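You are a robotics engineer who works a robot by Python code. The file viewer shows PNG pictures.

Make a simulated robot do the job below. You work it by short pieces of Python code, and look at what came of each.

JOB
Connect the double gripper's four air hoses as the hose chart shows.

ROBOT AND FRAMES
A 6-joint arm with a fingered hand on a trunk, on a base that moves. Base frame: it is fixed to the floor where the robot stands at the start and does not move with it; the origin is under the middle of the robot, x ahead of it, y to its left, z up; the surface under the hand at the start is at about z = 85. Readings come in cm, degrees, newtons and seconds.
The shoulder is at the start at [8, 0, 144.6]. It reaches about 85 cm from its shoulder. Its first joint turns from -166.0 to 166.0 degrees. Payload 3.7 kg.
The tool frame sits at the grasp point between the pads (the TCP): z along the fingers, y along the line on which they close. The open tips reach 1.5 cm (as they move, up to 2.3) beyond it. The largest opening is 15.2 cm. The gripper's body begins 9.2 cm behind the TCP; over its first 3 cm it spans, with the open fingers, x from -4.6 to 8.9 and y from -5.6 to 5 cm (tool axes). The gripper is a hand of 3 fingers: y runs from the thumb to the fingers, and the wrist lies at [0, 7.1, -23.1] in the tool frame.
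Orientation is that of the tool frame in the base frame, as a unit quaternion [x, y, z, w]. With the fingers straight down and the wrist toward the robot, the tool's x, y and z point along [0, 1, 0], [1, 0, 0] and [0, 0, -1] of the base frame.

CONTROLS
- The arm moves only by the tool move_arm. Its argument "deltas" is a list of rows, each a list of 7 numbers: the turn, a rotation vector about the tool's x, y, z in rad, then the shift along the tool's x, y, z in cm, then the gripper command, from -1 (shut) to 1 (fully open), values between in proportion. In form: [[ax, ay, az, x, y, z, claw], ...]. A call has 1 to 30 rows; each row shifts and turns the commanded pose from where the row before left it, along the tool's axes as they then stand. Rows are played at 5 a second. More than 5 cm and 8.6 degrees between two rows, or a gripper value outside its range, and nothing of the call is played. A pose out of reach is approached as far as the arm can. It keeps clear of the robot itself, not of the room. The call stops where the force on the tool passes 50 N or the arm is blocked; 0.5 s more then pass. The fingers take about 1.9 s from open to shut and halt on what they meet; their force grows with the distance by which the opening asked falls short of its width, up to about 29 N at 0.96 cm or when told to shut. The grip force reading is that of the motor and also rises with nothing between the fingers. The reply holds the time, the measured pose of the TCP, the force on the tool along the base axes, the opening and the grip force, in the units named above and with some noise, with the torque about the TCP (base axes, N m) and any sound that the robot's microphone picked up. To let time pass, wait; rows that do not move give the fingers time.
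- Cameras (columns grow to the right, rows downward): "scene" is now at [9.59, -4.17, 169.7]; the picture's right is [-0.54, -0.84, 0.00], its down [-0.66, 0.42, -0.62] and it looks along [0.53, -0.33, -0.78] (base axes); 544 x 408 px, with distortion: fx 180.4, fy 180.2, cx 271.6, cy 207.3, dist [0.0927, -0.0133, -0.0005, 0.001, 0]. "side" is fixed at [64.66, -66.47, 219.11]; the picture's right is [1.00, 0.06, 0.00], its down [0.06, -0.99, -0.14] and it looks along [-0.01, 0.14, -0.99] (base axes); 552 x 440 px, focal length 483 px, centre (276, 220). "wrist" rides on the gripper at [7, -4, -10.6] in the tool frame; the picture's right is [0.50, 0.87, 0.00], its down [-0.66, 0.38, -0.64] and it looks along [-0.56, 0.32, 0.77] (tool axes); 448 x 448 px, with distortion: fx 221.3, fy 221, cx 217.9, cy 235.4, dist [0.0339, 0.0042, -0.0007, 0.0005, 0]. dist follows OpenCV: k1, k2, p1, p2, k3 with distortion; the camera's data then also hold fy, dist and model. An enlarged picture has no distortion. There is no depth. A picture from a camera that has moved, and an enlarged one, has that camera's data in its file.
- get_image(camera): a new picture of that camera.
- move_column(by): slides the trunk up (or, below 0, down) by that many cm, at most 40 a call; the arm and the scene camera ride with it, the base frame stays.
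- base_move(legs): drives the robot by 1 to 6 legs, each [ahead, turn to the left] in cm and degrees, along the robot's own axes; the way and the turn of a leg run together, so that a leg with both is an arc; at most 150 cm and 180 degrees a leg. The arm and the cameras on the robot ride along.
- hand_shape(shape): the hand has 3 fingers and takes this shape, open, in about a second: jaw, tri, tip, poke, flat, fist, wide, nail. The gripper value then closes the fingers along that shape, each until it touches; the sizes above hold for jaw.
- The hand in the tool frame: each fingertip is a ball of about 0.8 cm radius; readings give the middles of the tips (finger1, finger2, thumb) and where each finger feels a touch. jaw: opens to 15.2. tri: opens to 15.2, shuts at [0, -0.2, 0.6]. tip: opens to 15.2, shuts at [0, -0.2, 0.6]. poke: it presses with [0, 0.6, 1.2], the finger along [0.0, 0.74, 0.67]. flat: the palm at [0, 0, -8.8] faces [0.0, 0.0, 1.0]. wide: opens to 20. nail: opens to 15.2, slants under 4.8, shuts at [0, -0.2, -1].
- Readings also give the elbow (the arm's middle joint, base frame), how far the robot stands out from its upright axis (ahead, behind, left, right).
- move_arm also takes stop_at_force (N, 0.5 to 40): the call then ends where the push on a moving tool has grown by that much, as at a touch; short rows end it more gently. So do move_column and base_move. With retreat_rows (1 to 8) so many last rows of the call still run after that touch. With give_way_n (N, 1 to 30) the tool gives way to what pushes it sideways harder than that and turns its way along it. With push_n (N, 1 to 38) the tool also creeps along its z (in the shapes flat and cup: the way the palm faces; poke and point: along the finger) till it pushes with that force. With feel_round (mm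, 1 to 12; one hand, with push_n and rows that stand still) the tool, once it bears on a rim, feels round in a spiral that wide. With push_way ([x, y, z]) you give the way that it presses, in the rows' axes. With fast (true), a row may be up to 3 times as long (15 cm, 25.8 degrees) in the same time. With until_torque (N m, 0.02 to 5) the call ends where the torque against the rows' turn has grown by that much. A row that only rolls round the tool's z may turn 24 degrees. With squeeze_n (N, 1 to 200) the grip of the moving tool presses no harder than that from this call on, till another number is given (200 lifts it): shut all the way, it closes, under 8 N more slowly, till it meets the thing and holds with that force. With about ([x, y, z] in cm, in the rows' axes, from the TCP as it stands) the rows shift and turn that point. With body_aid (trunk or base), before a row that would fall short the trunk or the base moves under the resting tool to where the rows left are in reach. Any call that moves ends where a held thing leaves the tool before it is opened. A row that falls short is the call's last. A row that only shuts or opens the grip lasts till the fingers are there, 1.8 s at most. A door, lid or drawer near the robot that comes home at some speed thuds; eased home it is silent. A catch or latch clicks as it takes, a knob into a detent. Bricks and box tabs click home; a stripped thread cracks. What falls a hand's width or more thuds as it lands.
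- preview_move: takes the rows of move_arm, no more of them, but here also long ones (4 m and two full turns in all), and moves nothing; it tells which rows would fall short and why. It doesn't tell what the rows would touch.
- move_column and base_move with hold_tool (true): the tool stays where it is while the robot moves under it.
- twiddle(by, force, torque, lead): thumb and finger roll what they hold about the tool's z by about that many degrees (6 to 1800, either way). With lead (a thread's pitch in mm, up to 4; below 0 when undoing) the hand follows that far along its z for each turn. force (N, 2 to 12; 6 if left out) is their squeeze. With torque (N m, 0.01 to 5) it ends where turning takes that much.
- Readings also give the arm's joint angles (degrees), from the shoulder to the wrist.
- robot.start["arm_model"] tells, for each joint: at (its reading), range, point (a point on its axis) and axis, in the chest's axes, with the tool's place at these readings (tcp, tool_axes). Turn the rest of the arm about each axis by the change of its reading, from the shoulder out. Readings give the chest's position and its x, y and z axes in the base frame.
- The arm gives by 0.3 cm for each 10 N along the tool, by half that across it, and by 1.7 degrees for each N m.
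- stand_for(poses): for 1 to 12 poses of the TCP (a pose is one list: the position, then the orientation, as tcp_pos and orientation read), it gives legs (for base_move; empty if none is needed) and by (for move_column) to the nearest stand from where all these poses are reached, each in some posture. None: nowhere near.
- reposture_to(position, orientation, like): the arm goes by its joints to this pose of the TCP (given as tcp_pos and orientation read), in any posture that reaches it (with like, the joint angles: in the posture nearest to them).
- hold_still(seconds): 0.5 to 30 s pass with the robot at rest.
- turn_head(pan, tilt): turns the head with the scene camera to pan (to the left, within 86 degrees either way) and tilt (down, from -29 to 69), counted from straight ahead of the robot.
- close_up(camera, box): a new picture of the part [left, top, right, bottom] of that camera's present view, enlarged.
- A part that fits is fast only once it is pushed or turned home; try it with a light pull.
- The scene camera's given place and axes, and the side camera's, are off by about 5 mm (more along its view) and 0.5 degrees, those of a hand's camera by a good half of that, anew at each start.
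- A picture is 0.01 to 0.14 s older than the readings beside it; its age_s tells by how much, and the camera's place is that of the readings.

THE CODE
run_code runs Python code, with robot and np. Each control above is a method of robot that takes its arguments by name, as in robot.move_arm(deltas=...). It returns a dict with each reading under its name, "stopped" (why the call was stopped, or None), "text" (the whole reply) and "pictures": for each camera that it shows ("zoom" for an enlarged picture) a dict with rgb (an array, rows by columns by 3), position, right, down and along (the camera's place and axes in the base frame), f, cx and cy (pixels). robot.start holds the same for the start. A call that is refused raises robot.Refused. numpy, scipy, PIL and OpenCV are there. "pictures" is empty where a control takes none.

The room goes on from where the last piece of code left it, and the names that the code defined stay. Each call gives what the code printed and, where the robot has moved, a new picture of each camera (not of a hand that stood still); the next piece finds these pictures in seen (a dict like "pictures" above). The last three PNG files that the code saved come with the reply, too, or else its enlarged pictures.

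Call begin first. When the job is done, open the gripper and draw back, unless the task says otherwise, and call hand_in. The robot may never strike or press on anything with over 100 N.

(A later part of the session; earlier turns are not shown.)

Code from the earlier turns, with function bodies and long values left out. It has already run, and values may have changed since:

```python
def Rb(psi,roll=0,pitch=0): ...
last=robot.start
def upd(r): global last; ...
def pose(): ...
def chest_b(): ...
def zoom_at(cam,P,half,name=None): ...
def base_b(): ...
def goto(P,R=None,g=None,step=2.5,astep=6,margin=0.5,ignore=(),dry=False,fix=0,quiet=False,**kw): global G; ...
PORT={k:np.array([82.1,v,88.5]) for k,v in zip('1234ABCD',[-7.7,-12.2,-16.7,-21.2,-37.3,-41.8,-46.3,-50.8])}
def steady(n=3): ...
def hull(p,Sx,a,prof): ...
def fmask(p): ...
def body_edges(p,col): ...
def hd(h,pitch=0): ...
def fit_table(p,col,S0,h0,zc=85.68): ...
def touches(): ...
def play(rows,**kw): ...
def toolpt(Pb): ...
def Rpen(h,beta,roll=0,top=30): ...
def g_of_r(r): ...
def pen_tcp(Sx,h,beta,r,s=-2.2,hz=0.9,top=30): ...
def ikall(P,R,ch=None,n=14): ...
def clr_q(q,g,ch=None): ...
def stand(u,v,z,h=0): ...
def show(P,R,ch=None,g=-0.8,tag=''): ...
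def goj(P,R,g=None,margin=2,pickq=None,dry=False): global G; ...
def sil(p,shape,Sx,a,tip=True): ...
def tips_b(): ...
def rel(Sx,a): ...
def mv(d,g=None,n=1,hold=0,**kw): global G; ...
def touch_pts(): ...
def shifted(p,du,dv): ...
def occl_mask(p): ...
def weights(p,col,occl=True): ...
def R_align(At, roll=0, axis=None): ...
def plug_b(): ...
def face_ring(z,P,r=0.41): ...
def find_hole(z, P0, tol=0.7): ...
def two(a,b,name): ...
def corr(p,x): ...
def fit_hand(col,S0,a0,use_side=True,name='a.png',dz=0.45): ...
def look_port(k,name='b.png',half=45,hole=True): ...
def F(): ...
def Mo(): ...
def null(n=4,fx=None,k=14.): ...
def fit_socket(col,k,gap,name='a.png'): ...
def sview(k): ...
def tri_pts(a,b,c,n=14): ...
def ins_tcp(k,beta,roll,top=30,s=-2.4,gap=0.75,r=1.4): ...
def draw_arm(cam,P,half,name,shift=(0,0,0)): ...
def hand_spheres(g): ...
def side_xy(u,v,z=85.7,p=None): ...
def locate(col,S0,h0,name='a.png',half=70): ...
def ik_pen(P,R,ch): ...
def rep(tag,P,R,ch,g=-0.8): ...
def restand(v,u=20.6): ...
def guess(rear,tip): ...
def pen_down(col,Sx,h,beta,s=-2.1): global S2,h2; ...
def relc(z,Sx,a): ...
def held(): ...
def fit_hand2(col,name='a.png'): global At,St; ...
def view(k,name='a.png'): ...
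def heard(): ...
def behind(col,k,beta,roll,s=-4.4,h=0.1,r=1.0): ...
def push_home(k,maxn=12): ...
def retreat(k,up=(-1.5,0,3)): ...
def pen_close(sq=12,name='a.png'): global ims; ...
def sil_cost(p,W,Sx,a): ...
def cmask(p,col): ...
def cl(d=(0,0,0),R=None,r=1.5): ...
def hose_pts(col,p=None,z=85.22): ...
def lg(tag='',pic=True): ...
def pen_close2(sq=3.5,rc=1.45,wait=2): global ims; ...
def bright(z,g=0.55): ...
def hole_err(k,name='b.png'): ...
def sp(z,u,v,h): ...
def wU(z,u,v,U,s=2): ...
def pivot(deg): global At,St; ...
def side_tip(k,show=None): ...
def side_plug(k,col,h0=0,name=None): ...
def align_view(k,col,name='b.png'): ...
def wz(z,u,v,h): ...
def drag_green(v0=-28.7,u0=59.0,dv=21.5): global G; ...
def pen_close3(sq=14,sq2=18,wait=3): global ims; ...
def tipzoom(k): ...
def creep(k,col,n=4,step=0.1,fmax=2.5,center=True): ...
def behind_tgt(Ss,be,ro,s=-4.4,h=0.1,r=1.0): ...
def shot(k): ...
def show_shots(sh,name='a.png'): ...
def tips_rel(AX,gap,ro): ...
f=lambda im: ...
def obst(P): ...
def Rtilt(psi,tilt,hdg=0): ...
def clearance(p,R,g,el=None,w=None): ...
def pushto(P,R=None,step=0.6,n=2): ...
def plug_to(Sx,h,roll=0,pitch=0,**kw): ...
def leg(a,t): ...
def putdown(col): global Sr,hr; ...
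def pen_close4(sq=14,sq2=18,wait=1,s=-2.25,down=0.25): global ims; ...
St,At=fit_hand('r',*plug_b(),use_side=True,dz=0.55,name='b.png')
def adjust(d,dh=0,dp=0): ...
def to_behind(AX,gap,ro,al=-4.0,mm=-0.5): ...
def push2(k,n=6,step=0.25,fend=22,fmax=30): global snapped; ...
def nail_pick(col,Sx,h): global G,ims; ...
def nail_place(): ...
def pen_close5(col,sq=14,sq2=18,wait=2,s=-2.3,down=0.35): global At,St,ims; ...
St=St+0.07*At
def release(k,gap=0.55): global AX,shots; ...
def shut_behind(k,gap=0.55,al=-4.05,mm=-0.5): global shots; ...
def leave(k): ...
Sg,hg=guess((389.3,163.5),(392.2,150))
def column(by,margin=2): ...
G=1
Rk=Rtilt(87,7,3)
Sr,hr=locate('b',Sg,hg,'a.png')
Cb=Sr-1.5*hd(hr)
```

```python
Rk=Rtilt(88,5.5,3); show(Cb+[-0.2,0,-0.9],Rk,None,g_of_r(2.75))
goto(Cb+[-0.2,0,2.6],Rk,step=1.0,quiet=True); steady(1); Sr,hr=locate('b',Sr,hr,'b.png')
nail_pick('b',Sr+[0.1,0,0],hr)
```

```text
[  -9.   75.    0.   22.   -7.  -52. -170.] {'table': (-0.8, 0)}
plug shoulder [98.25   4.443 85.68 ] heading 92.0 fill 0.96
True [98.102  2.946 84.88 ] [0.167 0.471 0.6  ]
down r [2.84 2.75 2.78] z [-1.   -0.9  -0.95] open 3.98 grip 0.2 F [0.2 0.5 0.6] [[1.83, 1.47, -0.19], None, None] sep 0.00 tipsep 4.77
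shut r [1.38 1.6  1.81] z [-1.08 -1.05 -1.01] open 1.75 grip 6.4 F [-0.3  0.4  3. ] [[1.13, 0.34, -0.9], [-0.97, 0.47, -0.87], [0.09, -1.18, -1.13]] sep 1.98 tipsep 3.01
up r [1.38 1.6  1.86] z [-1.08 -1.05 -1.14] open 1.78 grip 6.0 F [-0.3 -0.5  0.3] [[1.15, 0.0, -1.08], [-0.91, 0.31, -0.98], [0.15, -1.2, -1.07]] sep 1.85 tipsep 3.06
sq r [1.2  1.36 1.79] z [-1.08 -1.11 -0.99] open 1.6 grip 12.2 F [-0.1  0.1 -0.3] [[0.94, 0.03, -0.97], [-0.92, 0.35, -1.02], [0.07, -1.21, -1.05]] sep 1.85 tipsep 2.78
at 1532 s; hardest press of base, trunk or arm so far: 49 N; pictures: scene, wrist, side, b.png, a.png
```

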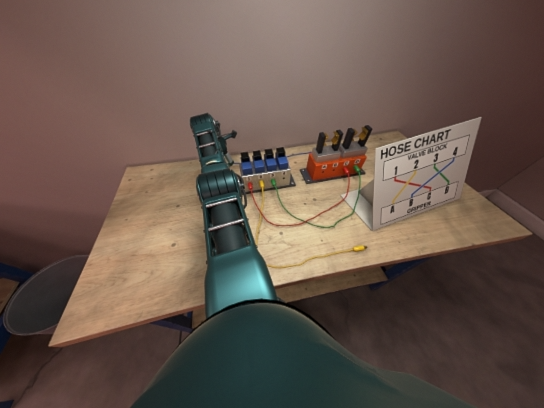

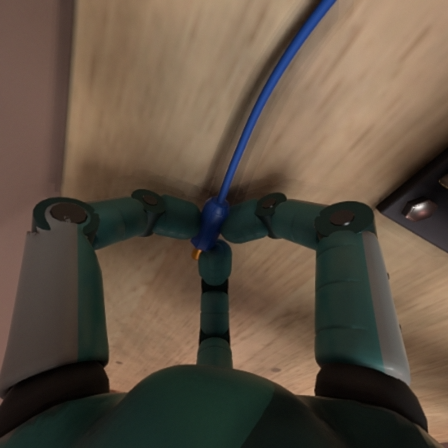

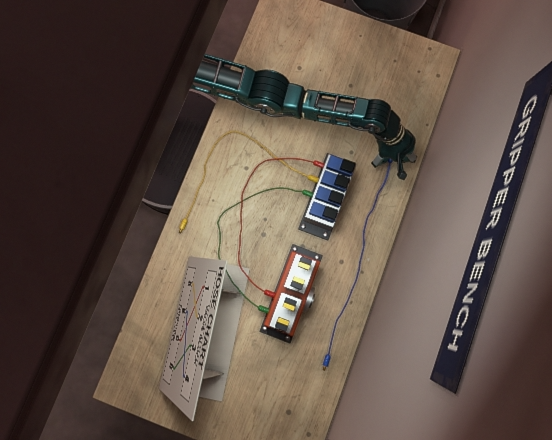

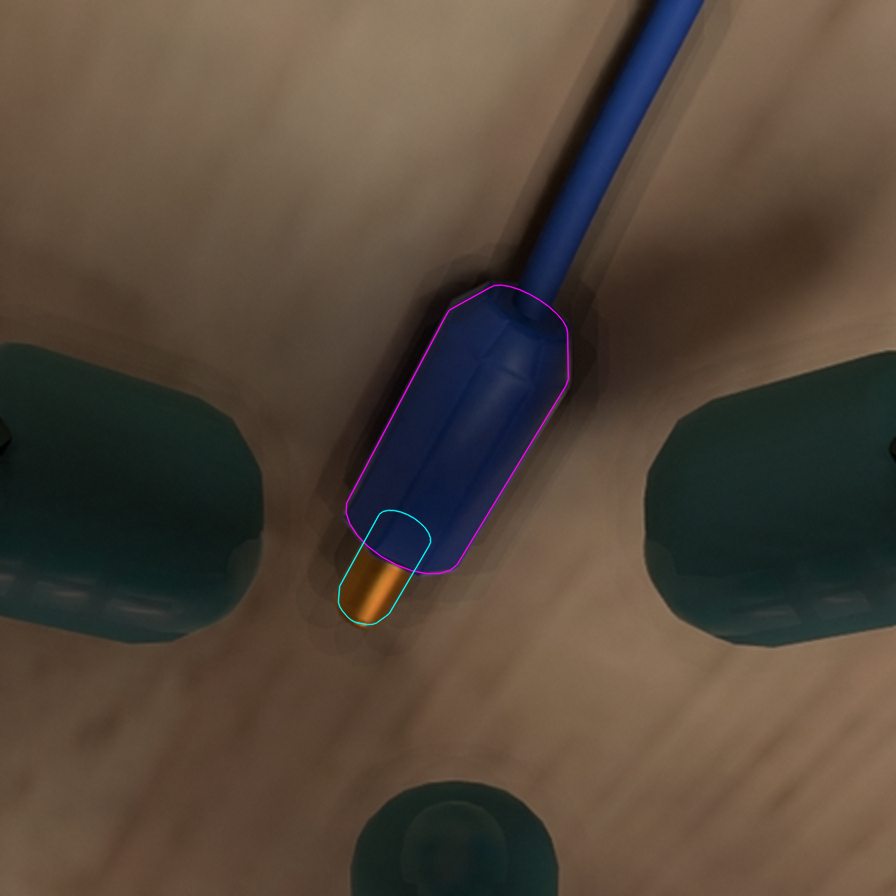

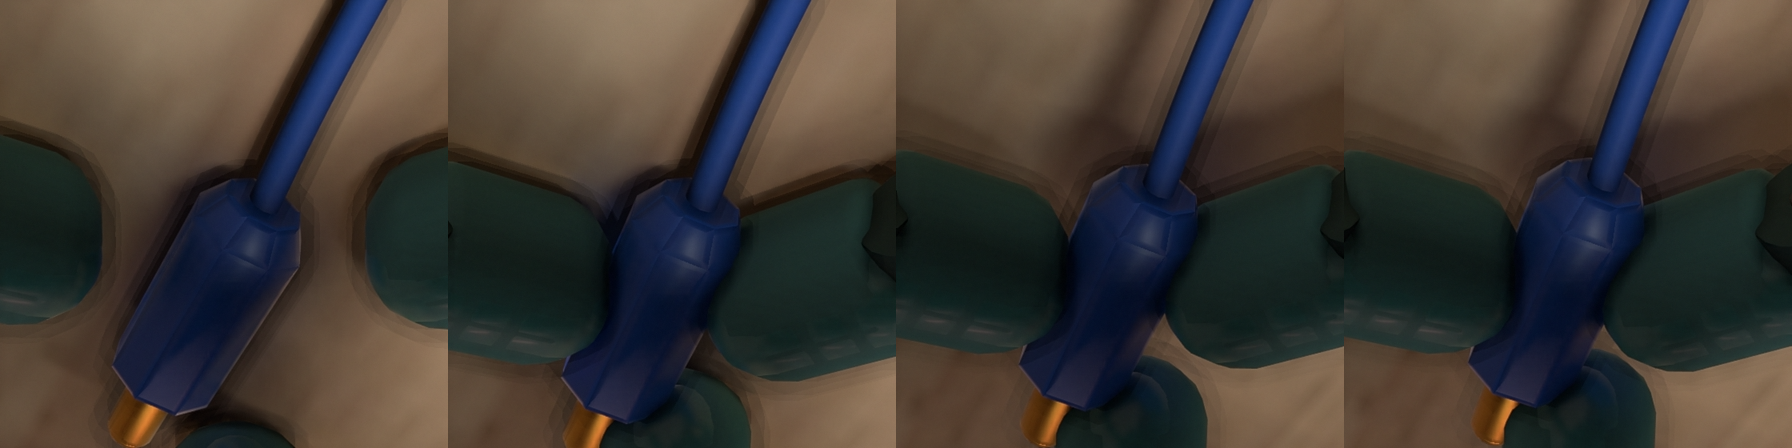

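```python
goto([96,20,90],Rtilt(87,12,10),step=1.2,ignore=('table',),quiet=True); held()
goto([88,35,95],Rtilt(87,15,25),step=1.2); held()
column(10); held()
zoom_at('side',[96,-10,86],110,'a.png');
```

```text
held 12.0 1.58
  check: ikerr 0.01 qend [ -41.   76.    0.   38.  -30.  -69. -137.] {'table': (3.9, 0)}
t 1539.0 tcp [88.016 35.091 95.09 ] psi 87.4 z [ 0.23   0.104 -0.968] F [-0.465  0.484  0.2  ] open 1.65 grip 11.9 q [-40.6, 77.9, 0.0, 34.2, -30.3, -67.8, -135.9]  
   > touch: [[1.05, -0.02, -1.04], [-0.87, 0.3, -1.11], [0.06, -1.24, -1.15]]
   > joints allow a turn about the tool's z of: [10.0, -30.0]
   > hardest press of base, trunk or arm so far: 49 N
   > stops so far: 1
   held 11.9 1.65
chest [ 21.1  -3.4 122.8] tcp [ 87.967  35.149 104.9  ] None
   held 11.8 1.63
at 1541 s; hardest press of base, trunk or arm so far: 49 N; pictures: scene, wrist, side, a.png
```

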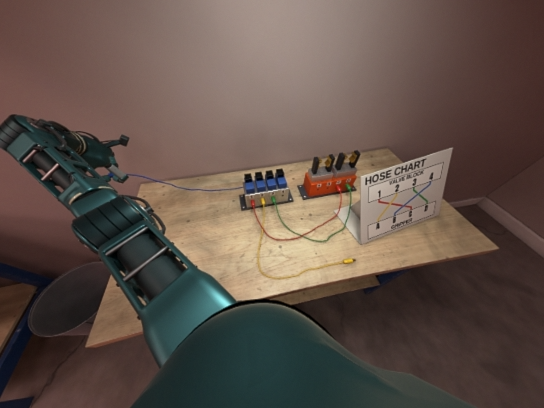

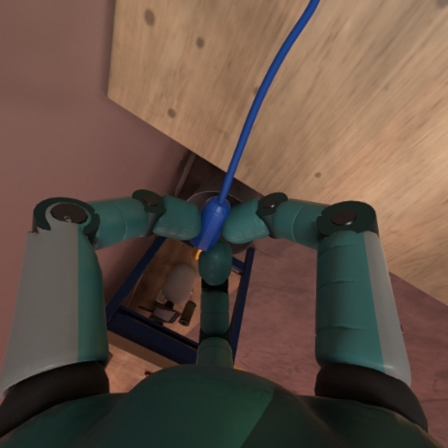

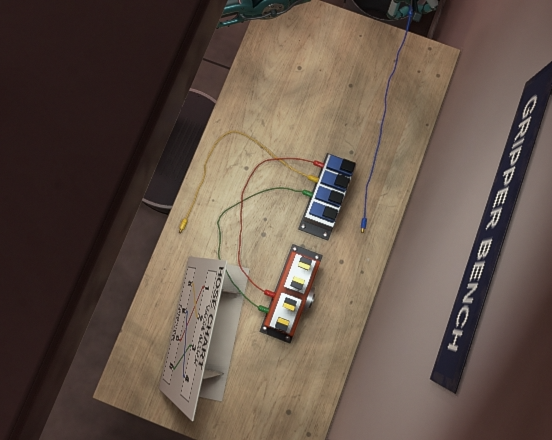

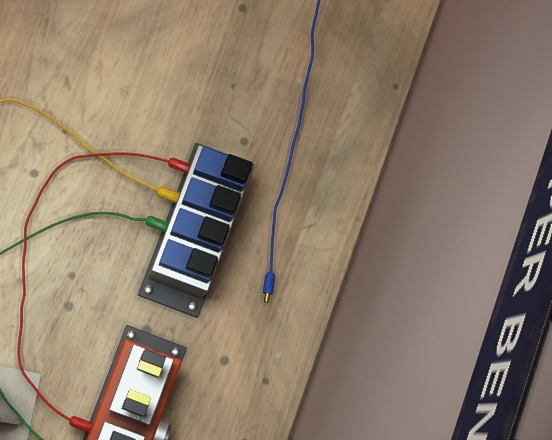

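```python
column(10.5); held()
goto([83,38,120],Rtilt(87,15,30),step=1.2,quiet=True); held()
column(9.5); held(); zoom_at('side',[85,10,86],110,'b.png')
goto([76,41,125],Rtilt(87,12,35),step=1.2,quiet=True); held()
column(4.5)
goto([66,40,128],Rtilt(87,15,40),step=1.2); held()
zoom_at('side',[85,10,86],110,'a.png');
```

```text
chest [ 21.   -3.3 133.1] tcp [ 88.094  35.147 115.38 ] None
   held 12.2 1.62
   held 11.7 1.62
chest [ 21.   -3.2 143. ] tcp [ 83.042  37.983 129.64 ] None
   held 11.8 1.63
   held 11.8 1.62
chest [ 21.1  -3.1 147.4] tcp [ 76.016  40.969 129.45 ] None
  check: ikerr 0.00 qend [ -60.   53.    0.   91.  -39. -103. -139.] {}
t 1553.2 tcp [ 65.835  40.028 128.   ] psi 87.9 z [ 0.196  0.164 -0.967] F [-0.388 -0.435  0.4  ] open 1.6 grip 12.4 q [-60.3, 53.3, 0.0, 90.7, -39.2, -102.6, -138.9]  
   > touch: [[1.03, 0.01, -1.08], [-0.77, 0.26, -1.07], [0.12, -1.21, -1.06]]
   > joints allow a turn about the tool's z of: [30.0, -40.0]
   > hardest press of base, trunk or arm so far: 49 N
   > stops so far: 1
   held 12.4 1.6
at 1553 s; hardest press of base, trunk or arm so far: 49 N; pictures: scene, wrist, side, b.png, a.png
```

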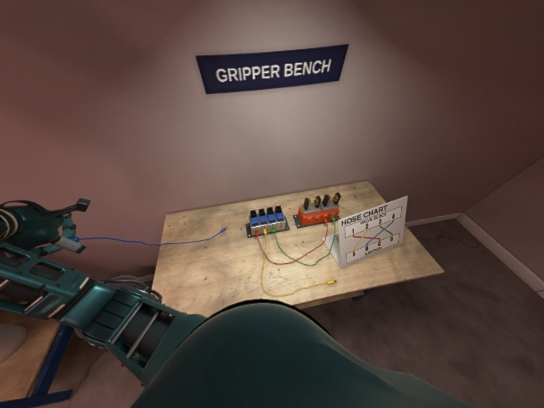

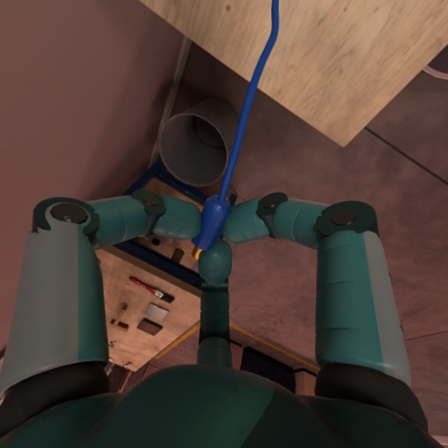

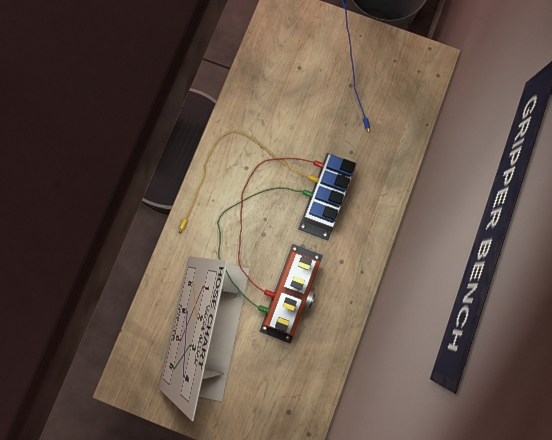

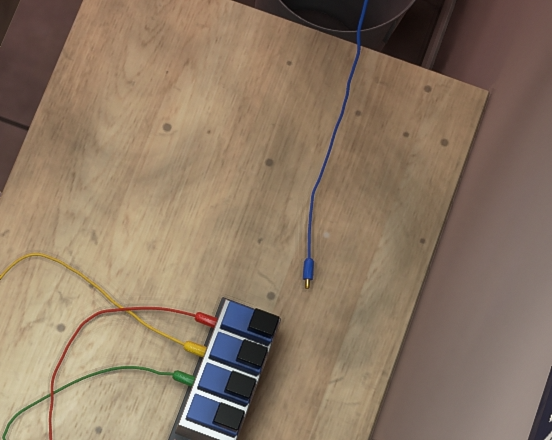

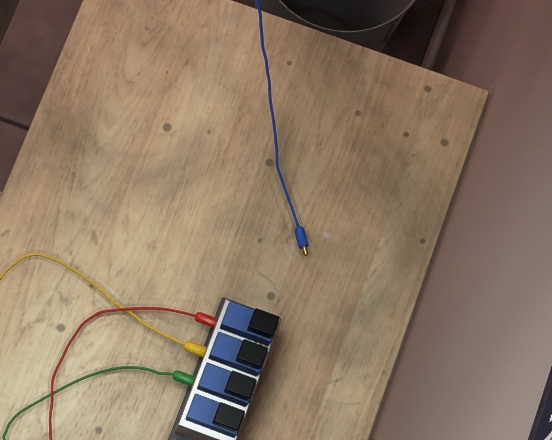

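```python
for P,R in [([58,24,138],Rtilt(87,45,35)),([56,18,140],Rtilt(87,55,35)),([56,18,140],Rtilt(87,65,35)),([60,5,132],Rtilt(60,50,10)),([64,-10,120],Rtilt(30,40,-10)),([68,-22,104],Rtilt(0,25,-20)),([73,-27,92],Rtilt(-25,8,-30)),([74,-27.5,85],Rb(-30)),([74,-27.5,85],Rb(-40)),([74,-27.5,88],Rb(-40))]:
    show(np.array(P,float),R,None,g_of_r(2.75),str(P))
```

```text
[58, 24, 138] none
[56, 18, 140] none
[56, 18, 140] none
[60, 5, 132] none
[64, -10, 120] none
[68, -22, 104] [  13.    5.    0.  115.  -40.  -84. -106.] {}
[73, -27, 92] [ 17.  32.   0.  53. -41. -84. -78.] {}
[74, -27.5, 85] none
[74, -27.5, 85] none
[74, -27.5, 88] none
at 1553 s; hardest press of base, trunk or arm so far: 49 N; pictures: none, as the robot has not moved
```

```python
upd(robot.base_move(legs=[[-12,0]])); print(base_b(),last['stopped'],pose()[0]); held()
p,R=pose(); goto(p+[3,-10,0],Rtilt(85,22,35),step=1.2); held()
upd(robot.base_move(legs=[[-12,0]])); print(base_b(),last['stopped'],pose()[0]); held()
zoom_at('side',[75,10,86],110,'a.png');
```

```text
(array([ 9.158, -2.939]), np.float64(-2.3999999999999986)) None [ 53.98   40.662 127.99 ]
   held 12.1 1.6
  check: ikerr 0.00 qend [ -51.   43.    0.  113.  -36. -103. -147.] {}
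t 1557.5 tcp [ 56.917  30.527 128.1  ] psi 87.3 z [ 0.303  0.218 -0.928] F [ 0.811 -0.585 -0.4  ] open 1.59 grip 12.2 q [-51.0, 42.9, 0.0, 113.9, -36.2, -103.7, -147.6]  
   > touch: [[0.99, 0.06, -1.03], [-0.81, 0.23, -1.13], [0.11, -1.18, -1.11]]
   > joints allow a turn about the tool's z of: [30.0, -30.0]
   > hardest press of base, trunk or arm so far: 49 N
   > stops so far: 1
   held 12.2 1.59
(array([-2.864, -2.641]), np.float64(-2.5)) None [ 45.101  31.036 127.98 ]
   held 11.8 1.6
at 1560 s; hardest press of base, trunk or arm so far: 49 N; pictures: scene, wrist, side, a.png
```

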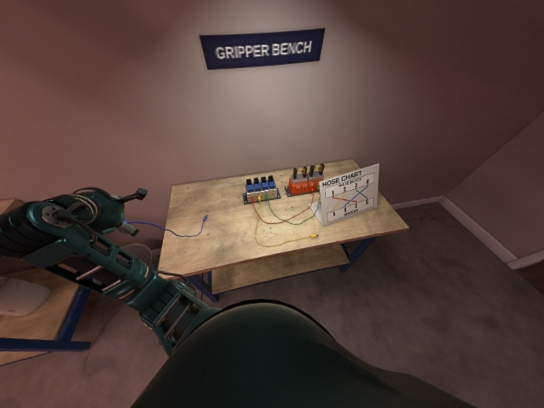

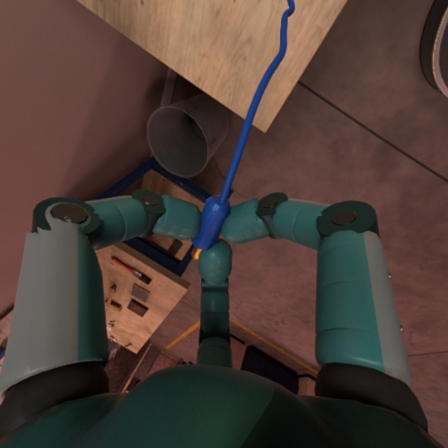

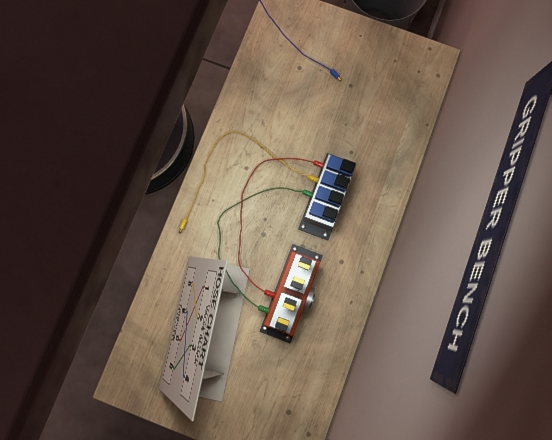

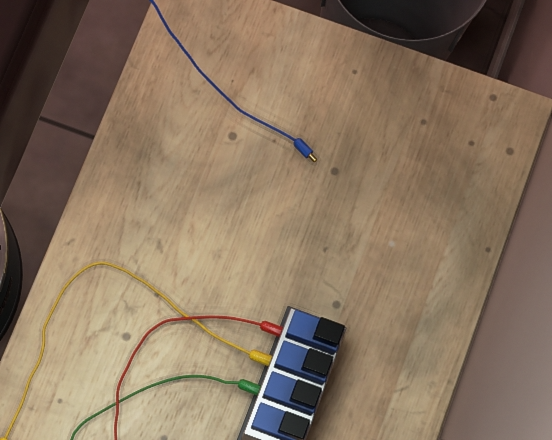

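```python
for cz in (136,140,144):
    ch=stand(20.8,-3.3,cz,-2.5)
    for P in ([73.5,-27.5],[73,2]):
        for psi in (-10,-25,-40):
            s=[q for q in ikall(np.array([*P,85.]),Rb(psi),ch) if q[5]<0]; s2=[q for q in ikall(np.array([*P,88.]),Rb(psi),ch) if q[5]<0]
            if s: print(cz,P,psi,s[0].round(0),len(s2),{k:(round(x[0],1),x[1]) for k,x in clr_q(s[0],g_of_r(2.75),ch).items() if x[0]<4 and k!='table'})
ch=stand(20.8,-3.3,140,-2.5)
for r_ in (45,30,15,0,-15,-30,-45):
    Ri=R_align(At,r_,hd(1)); rep('port 4 roll %d'%r_,PORT['4']-[0.5,0,0]-Ri@St,Ri,ch,g=g_of_r(1.3)); rep('     open back',PORT['4']-[2.4,0,0.5]-Ri@St,Ri,ch,g=g_of_r(2.25))
for h in (-40,-25,0,20): rep('far plug h%d'%h,pen_tcp(np.array([76,20,85.68]),h,46,1.9,-2.15,hz=0.5),Rpen(h,46),ch,g=g_of_r(2.9))
```

```text
136 [73.5, -27.5] -10 [  18.   35.    0.   58.  -39.  -86. -100.] 1 {'valve': (2.9, 5)}
136 [73.5, -27.5] -25 [ 18.  40.   0.  48. -40. -92. -85.] 1 {'valve': (2.8, 5), 'grip': (3.9, 5)}
136 [73.5, -27.5] -40 [ 18.  46.   0.  36. -38. -96. -70.] 1 {'valve': (3.3, 5), 'grip': (3.3, 5)}
136 [73, 2] -10 [ -18.   31.    0.   65.  -38. -111.  -74.] 0 {}
140 [73.5, -27.5] -10 [ 18.  37.   0.  45. -40. -78. -93.] 1 {'valve': (2.9, 5)}
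140 [73.5, -27.5] -25 [ 18.  44.   0.  31. -40. -82. -77.] 1 {'valve': (2.8, 5), 'grip': (3.9, 5)}
140 [73, 2] -10 [ -18.   32.    0.   54.  -37. -103.  -68.] 1 {}
140 [73, 2] -25 [ -17.   37.    0.   47.  -32. -108.  -54.] 1 {}
140 [73, 2] -40 [ -15.   41.    0.   38.  -25. -111.  -39.] 0 {}
144 [73.5, -27.5] -10 [ 18.  48.   0.  14. -46. -62. -78.] 1 {'valve': (2.9, 5)}
144 [73, 2] -10 [-18.  36.   0.  39. -36. -94. -61.] 1 {}
144 [73, 2] -25 [-17.  44.   0.  22. -30. -94. -45.] 1 {}
   port 4 roll 45 (array([  9.,  11.,   0.,  89.,  -6., -78.,  27.]), {'table': (3.0, 9), 'plugs': (0.7, 9)})
        open back (array([  9.,   8.,   0.,  92.,  -5., -78.,  26.]), {'table': (1.9, 9), 'plugs': (1.4, 0)})
   port 4 roll 30 (array([ 16.,  14.,   0.,  90.,  11., -86.,  23.]), {'plugs': (0.4, 9)})
        open back (array([ 17.,  10.,   0.,  93.,  11., -86.,  22.]), {'table': (2.7, 9), 'plugs': (1.8, 8)})
   port 4 roll 15 (array([ 23.,  17.,   0.,  86.,  26., -93.,  21.]), {'plugs': (0.4, 9)})
        open back (array([ 25.,  14.,   0.,  89.,  26., -93.,  20.]), {'table': (3.4, 8), 'plugs': (1.5, 8)})
   port 4 roll 0 (array([ 30.,  22.,   0.,  77.,  40., -97.,  19.]), {'plugs': (0.8, 9)})
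        open back (array([ 31.,  19.,   0.,  80.,  40., -99.,  19.]), {'plugs': (1.4, 8)})
   port 4 roll -15 (array([  35.,   28.,    0.,   62.,   52., -101.,   16.]), {'plugs': (1.4, 9)})
        open back (array([  37.,   25.,    0.,   66.,   52., -103.,   16.]), {'plugs': (1.5, 8)})
   port 4 roll -30 (array([  39.,   39.,    0.,   35.,   61., -102.,    8.]), {'chart': (1.5, 14), 'plugs': (2.1, 9)})
        open back (array([  41.,   34.,    0.,   42.,   61., -104.,   10.]), {'table': (2.9, 5), 'chart': (1.8, 14), 'plugs': (1.8, 8)})
   port 4 roll -45 None
        open back None
   far plug h-40 (array([-45.,  23.,   0.,  65., -17., -52., 135.]), {'table': (-0.6, 4)})
   far plug h-25 (array([-41.,  17.,   0.,  75.,  -2., -53., 111.]), {'table': (-0.6, 4)})
   far plug h0 (array([-31.,  11.,   0.,  83.,  23., -62.,  70.]), {'table': (-0.6, 4)})
   far plug h20 (array([-22.,  12.,   0.,  81.,  35., -76.,  43.]), {'table': (-0.6, 8)})
at 1560 s; hardest press of base, trunk or arm so far: 49 N; pictures: none, as the robot has not moved
```

```python
goto([50,15,118],Rtilt(55,20,20),step=1.5,astep=4,quiet=True); held()
goto([49,0,113],Rtilt(20,18,0),step=1.5,astep=4); held()
column(138-chest_b()[0][2]); held()
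zoom_at('side',[65,10,86],110,'b.png')
p,h=base_b(); upd(robot.base_move(legs=[[float(20.7-p[0]),0]])); print(base_b(),last['stopped'],pose()[0]); held()
zoom_at('side',[70,5,86],110,'a.png');
```

```text
held 12.2 1.6
  check: ikerr 0.00 qend [ -18.   21.    0.  117.  -48. -109. -117.] {}
t 1566.1 tcp [ 49.152   0.174 113.1  ] psi 20.7 z [ 0.307 -0.001 -0.952] F [ 0.412  0.023 -0.7  ] open 1.58 grip 12.3 q [-17.6, 21.6, 0.0, 117.2, -47.7, -108.7, -116.8]  
   > touch: [[1.08, -0.01, -1.04], [-0.86, 0.27, -1.1], [0.14, -1.25, -1.09]]
   > joints allow a turn about the tool's z of: [10.0, -60.0]
   > hardest press of base, trunk or arm so far: 49 N
   > stops so far: 1
   held 12.3 1.58
chest [ -2.7  -2.3 138. ] tcp [ 49.172   0.076 103.92 ] None
   held 12.0 1.58
(array([21.061, -3.726]), np.float64(-2.6999999999999993)) None [ 72.975  -1.224 103.95 ]
   held 11.8 1.58
at 1570 s; hardest press of base, trunk or arm so far: 49 N; pictures: scene, wrist, side, b.png, a.png
```

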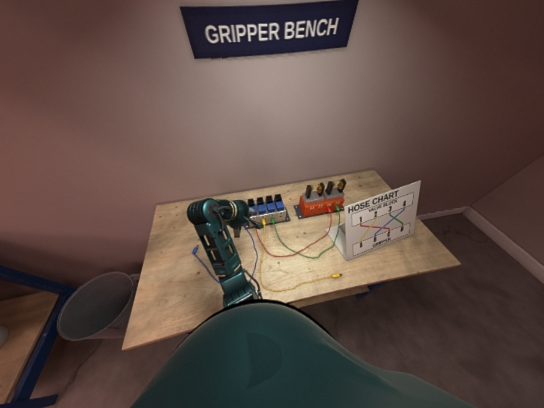

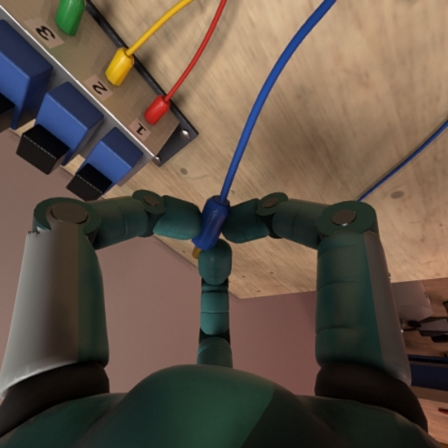

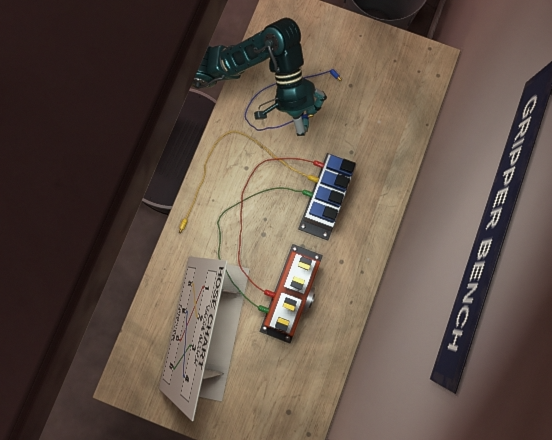

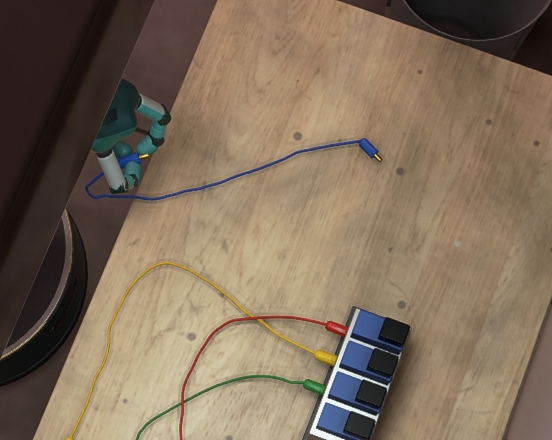

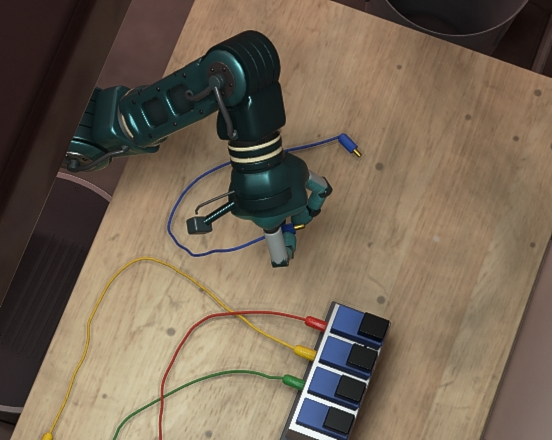

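```python
goto([71,-15,98],Rtilt(0,12,-10),step=1.2,astep=4,quiet=True); held()
goto([73,-26.5,91],Rtilt(-25,3,-25),step=1.0,astep=4); held()
goto([73.5,-27.5,86.8],Rb(-28),step=0.8,astep=4,ignore=('table',),quiet=True); held()
zoom_at('side',[70,-3,86],110,'b.png')
nail_place(); p,R=pose()
Sr,hr=locate('b',np.array([p[0],p[1],85.68])+1.5*hd(-20),-20,'a.png')
```

```text
held 12.3 1.62
  check: ikerr 0.00 qend [  16.   34.    0.   69.  -41. -101.  -92.] {'table': (4.6, 0), 'valve': (4.7, 6)}
t 1576.6 tcp [ 73.017 -26.411  90.86 ] psi -25.4 z [ 0.049 -0.019 -0.999] F [-0.257 -0.185  0.   ] open 1.61 grip 12.2 q [16.5, 33.9, 0.0, 68.8, -40.8, -101.4, -91.7]  
   > touch: [[1.05, 0.05, -1.02], [-0.78, 0.34, -1.08], [0.09, -1.22, -1.09]]
   > joints allow a turn about the tool's z of: [30.0, -80.0]
   > hardest press of base, trunk or arm so far: 49 N
   > stops so far: 1
   held 12.2 1.61
   held 11.9 1.62
True [ 73.448 -27.524  84.82 ] [-0.102 -0.346  1.8  ]
plug shoulder [ 74.202 -28.759  85.68 ] heading -29.5 fill 0.99
at 1585 s; hardest press of base, trunk or arm so far: 49 N; pictures: scene, wrist, side, b.png, a.png
```

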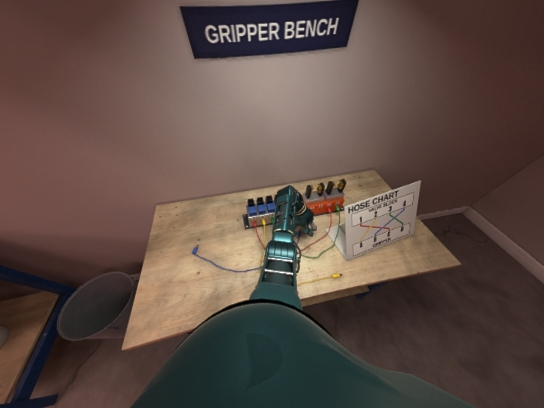

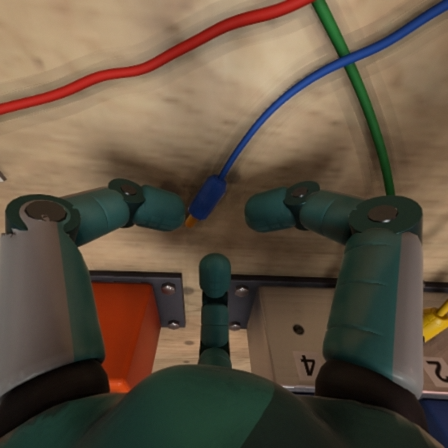

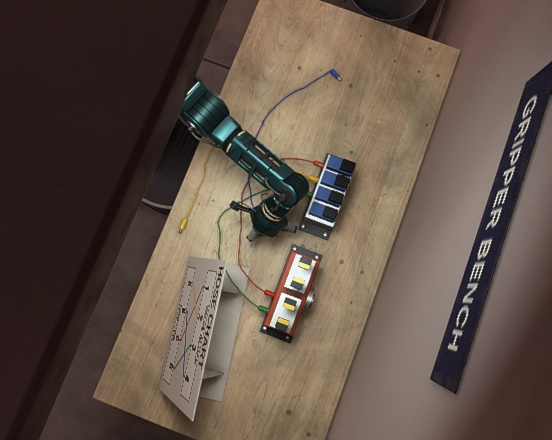

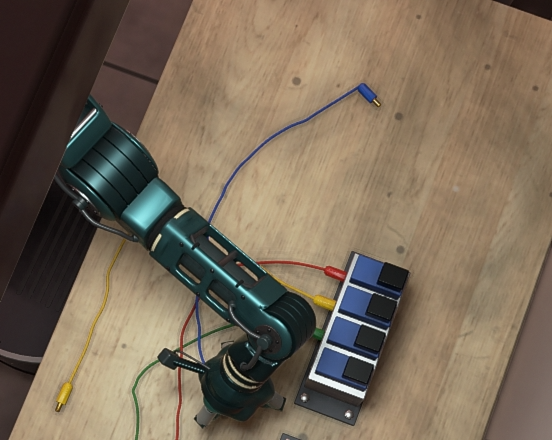

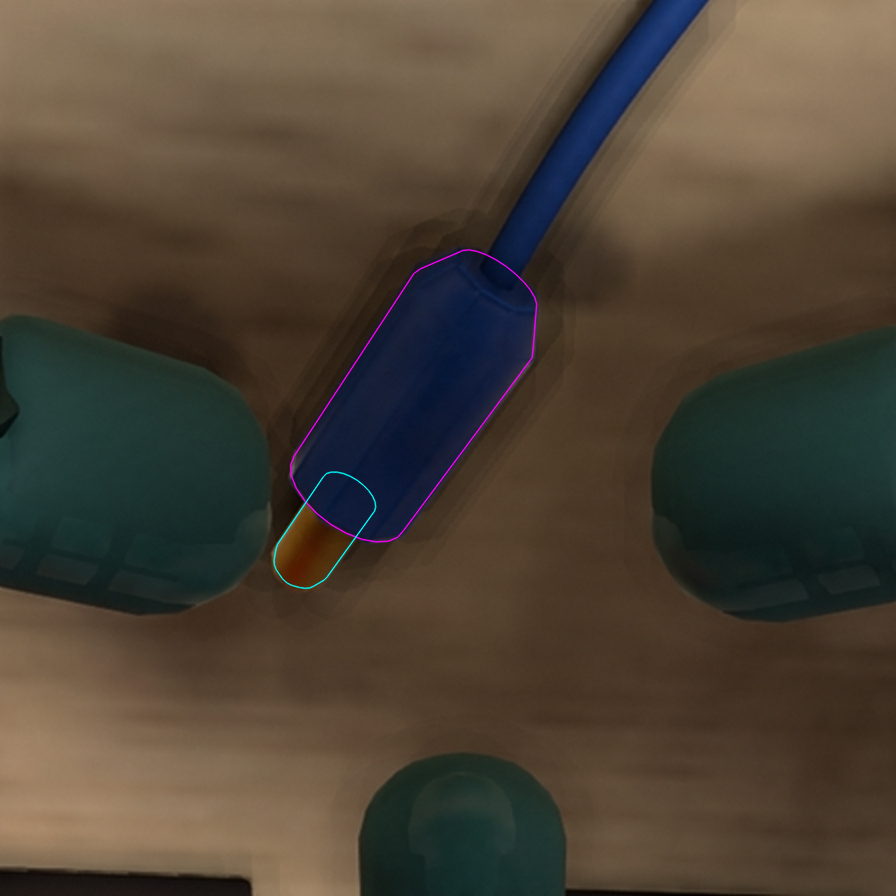

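```python
p,R=pose(); goto(p+[-3,3,8],Rtilt(-15,12,-20),quiet=True)
upd(robot.hand_shape(shape='jaw')); G=1; mv([0,0,0],g_of_r(2.9),hold=5)
Ph=pen_tcp(Sr,hr,46,1.9,-2.3)+[0,0,9]; q=ik_pen(Ph,Rpen(hr,46),chest_b()); print(q)
goj(None,None,pickq=q)
pen_down('b',Sr,hr,46,s=-2.3)
```

```text
[  35.773   13.831    0.     104.536   37.374 -100.528   50.512]
  goj [  36.   14.    0.  105.   37. -101.   51.] {'valve': (2.9, 0), 'grip': (5.5, 4), 'plugs': (6.4, 0)}
t 1596.1 tcp [ 72.461 -27.517  95.91 ] psi -170.8 z [ 0.604 -0.337 -0.722] F [0.549 0.59  0.   ] open 4.24 grip 0.0 q [35.7, 13.9, 0.0, 104.0, 37.5, -100.3, 50.3]  
   > joints allow a turn about the tool's z of: [110.0, -40.0]
   > hardest press of base, trunk or arm so far: 49 N
   > stops so far: 1
plug shoulder [ 73.664 -28.837  85.68 ] heading -30.1 fill 0.94
plug shoulder [ 73.672 -28.759  85.68 ] heading -30.7 fill 0.55
stopped
plug shoulder [ 73.598 -28.919  85.68 ] heading -30.0 fill 0.86
tips rel [[0.14, -0.0, 2.84], [-2.37, -2.04, 0.42], [-2.37, 2.18, 0.4]] [None, None, [-0.48, -2.56, 1.58]] [ 0.114 -0.3    1.53 ]
at 1602 s; hardest press of base, trunk or arm so far: 49 N; pictures: scene, wrist, side, a.png
```

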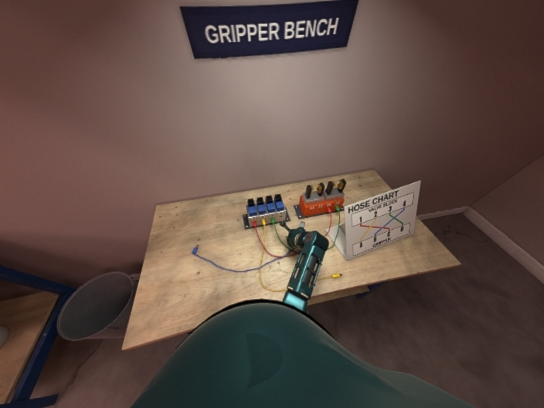

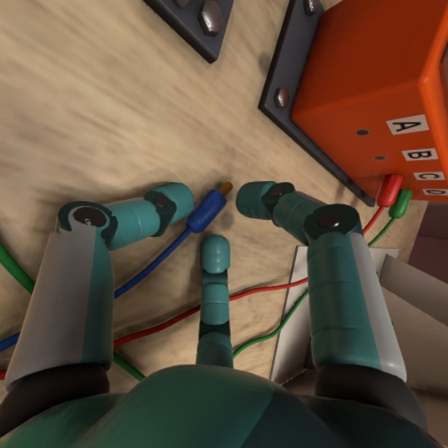

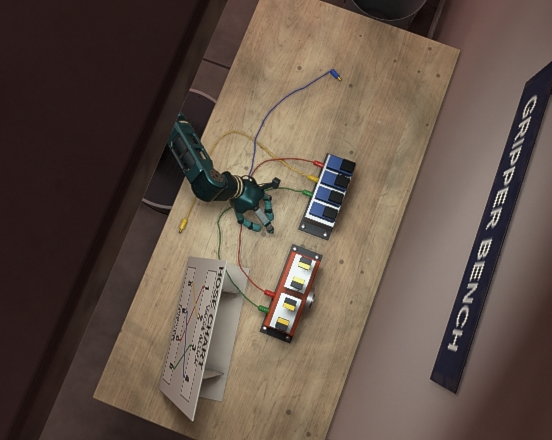

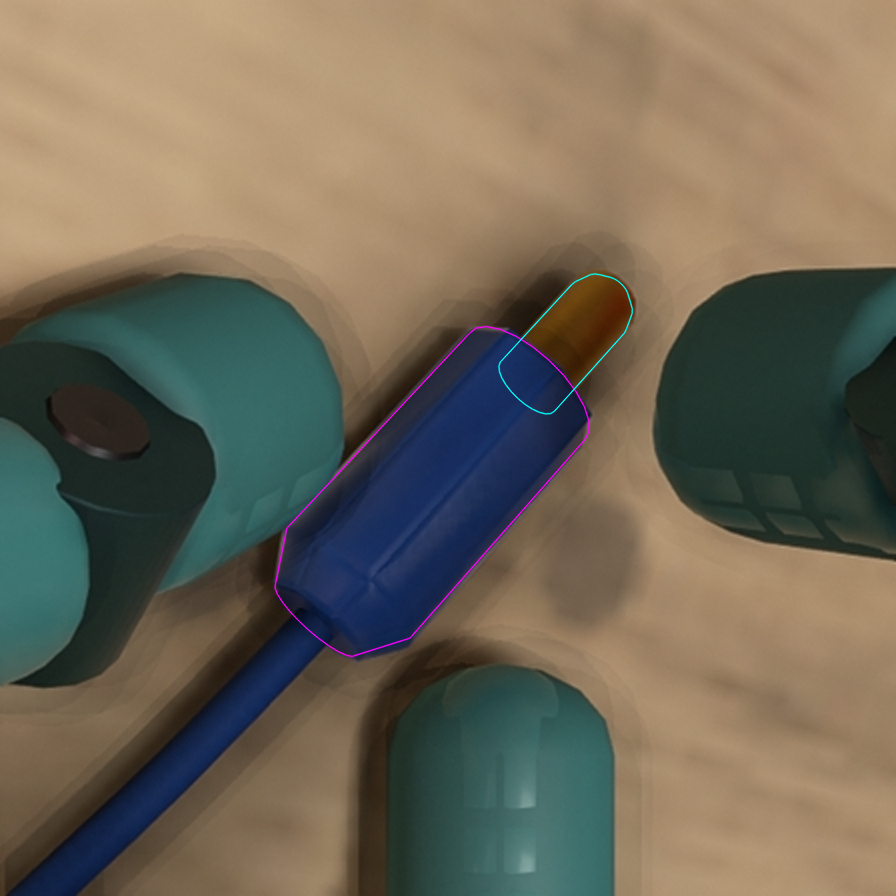

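```python
pen_close5('b')
```

```text
plug shoulder [ 73.575 -28.842  85.771] heading -30.3 fill 0.84
[[0.2, -0.06, 2.75], [-2.31, -2.11, 0.33], [-2.32, 2.11, 0.31]]
plug shoulder [ 73.566 -28.915  85.771] heading -32.8 fill 0.83
[[-0.27, 0.08, 2.22], [-2.24, -1.75, 0.13], [-2.3, 1.59, 0.34]]
a r [1.82 1.91 1.87] z [0.61 0.64 0.6 ] open 2.17 grip 0.1 F [-0.8 -0.1 -0.3] [None, None, None] sep 0.00 tipsep 3.29
shut r [0.41 1.28 1.53] z [0.39 0.42 0.44] open 1.21 grip 7.2 F [ 0.1 -0.2  1. ] [[0.2, 0.01, 1.15], [-0.89, 0.1, 0.8], [-0.37, -1.01, 0.67]] sep 1.23 tipsep 2.37
sq2 r [0.13 1.21 1.27] z [0.33 0.55 0.37] open 1.06 grip 17.8 F [ 0.2 -0.1  3.6] [None, [-0.83, 0.08, 0.97], [-0.31, -0.87, 0.67]] sep 1.12 tipsep 2.19
up r [0.32 0.82 0.87] z [0.43 0.33 0.29] open 0.92 grip 17.7 F [ 0.2 -0.4 -0.2] [None, None, None] sep 0.00 tipsep 1.50
 r [0.56 0.68 0.76] z [0.66 0.64 0.63] open 0.02 grip 18.4 F [-0.3  0.1 -0.2] [None, None, None] sep 0.00 tipsep 1.23
 r [0.56 0.68 0.76] z [0.66 0.64 0.63] open 0.02 grip 18.1 F [ 0.1 -0.2 -0.4] [None, None, None] sep 0.00 tipsep 1.23
in hand: S [ 73.641 -28.861  86.316] heading -29.4 pitch -17.6 tool S [0.087 0.109 2.552] a [0.425 0.221 0.878] shift [0.483 0.743]
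   tips rel [[-1.45, 0.08, 1.28], [-1.92, -0.5, 0.5], [-1.93, 0.73, 0.46]]
beta 28.598901933384045
at 1617 s; hardest press of base, trunk or arm so far: 49 N; pictures: scene, wrist, side, a.png, b.png
```

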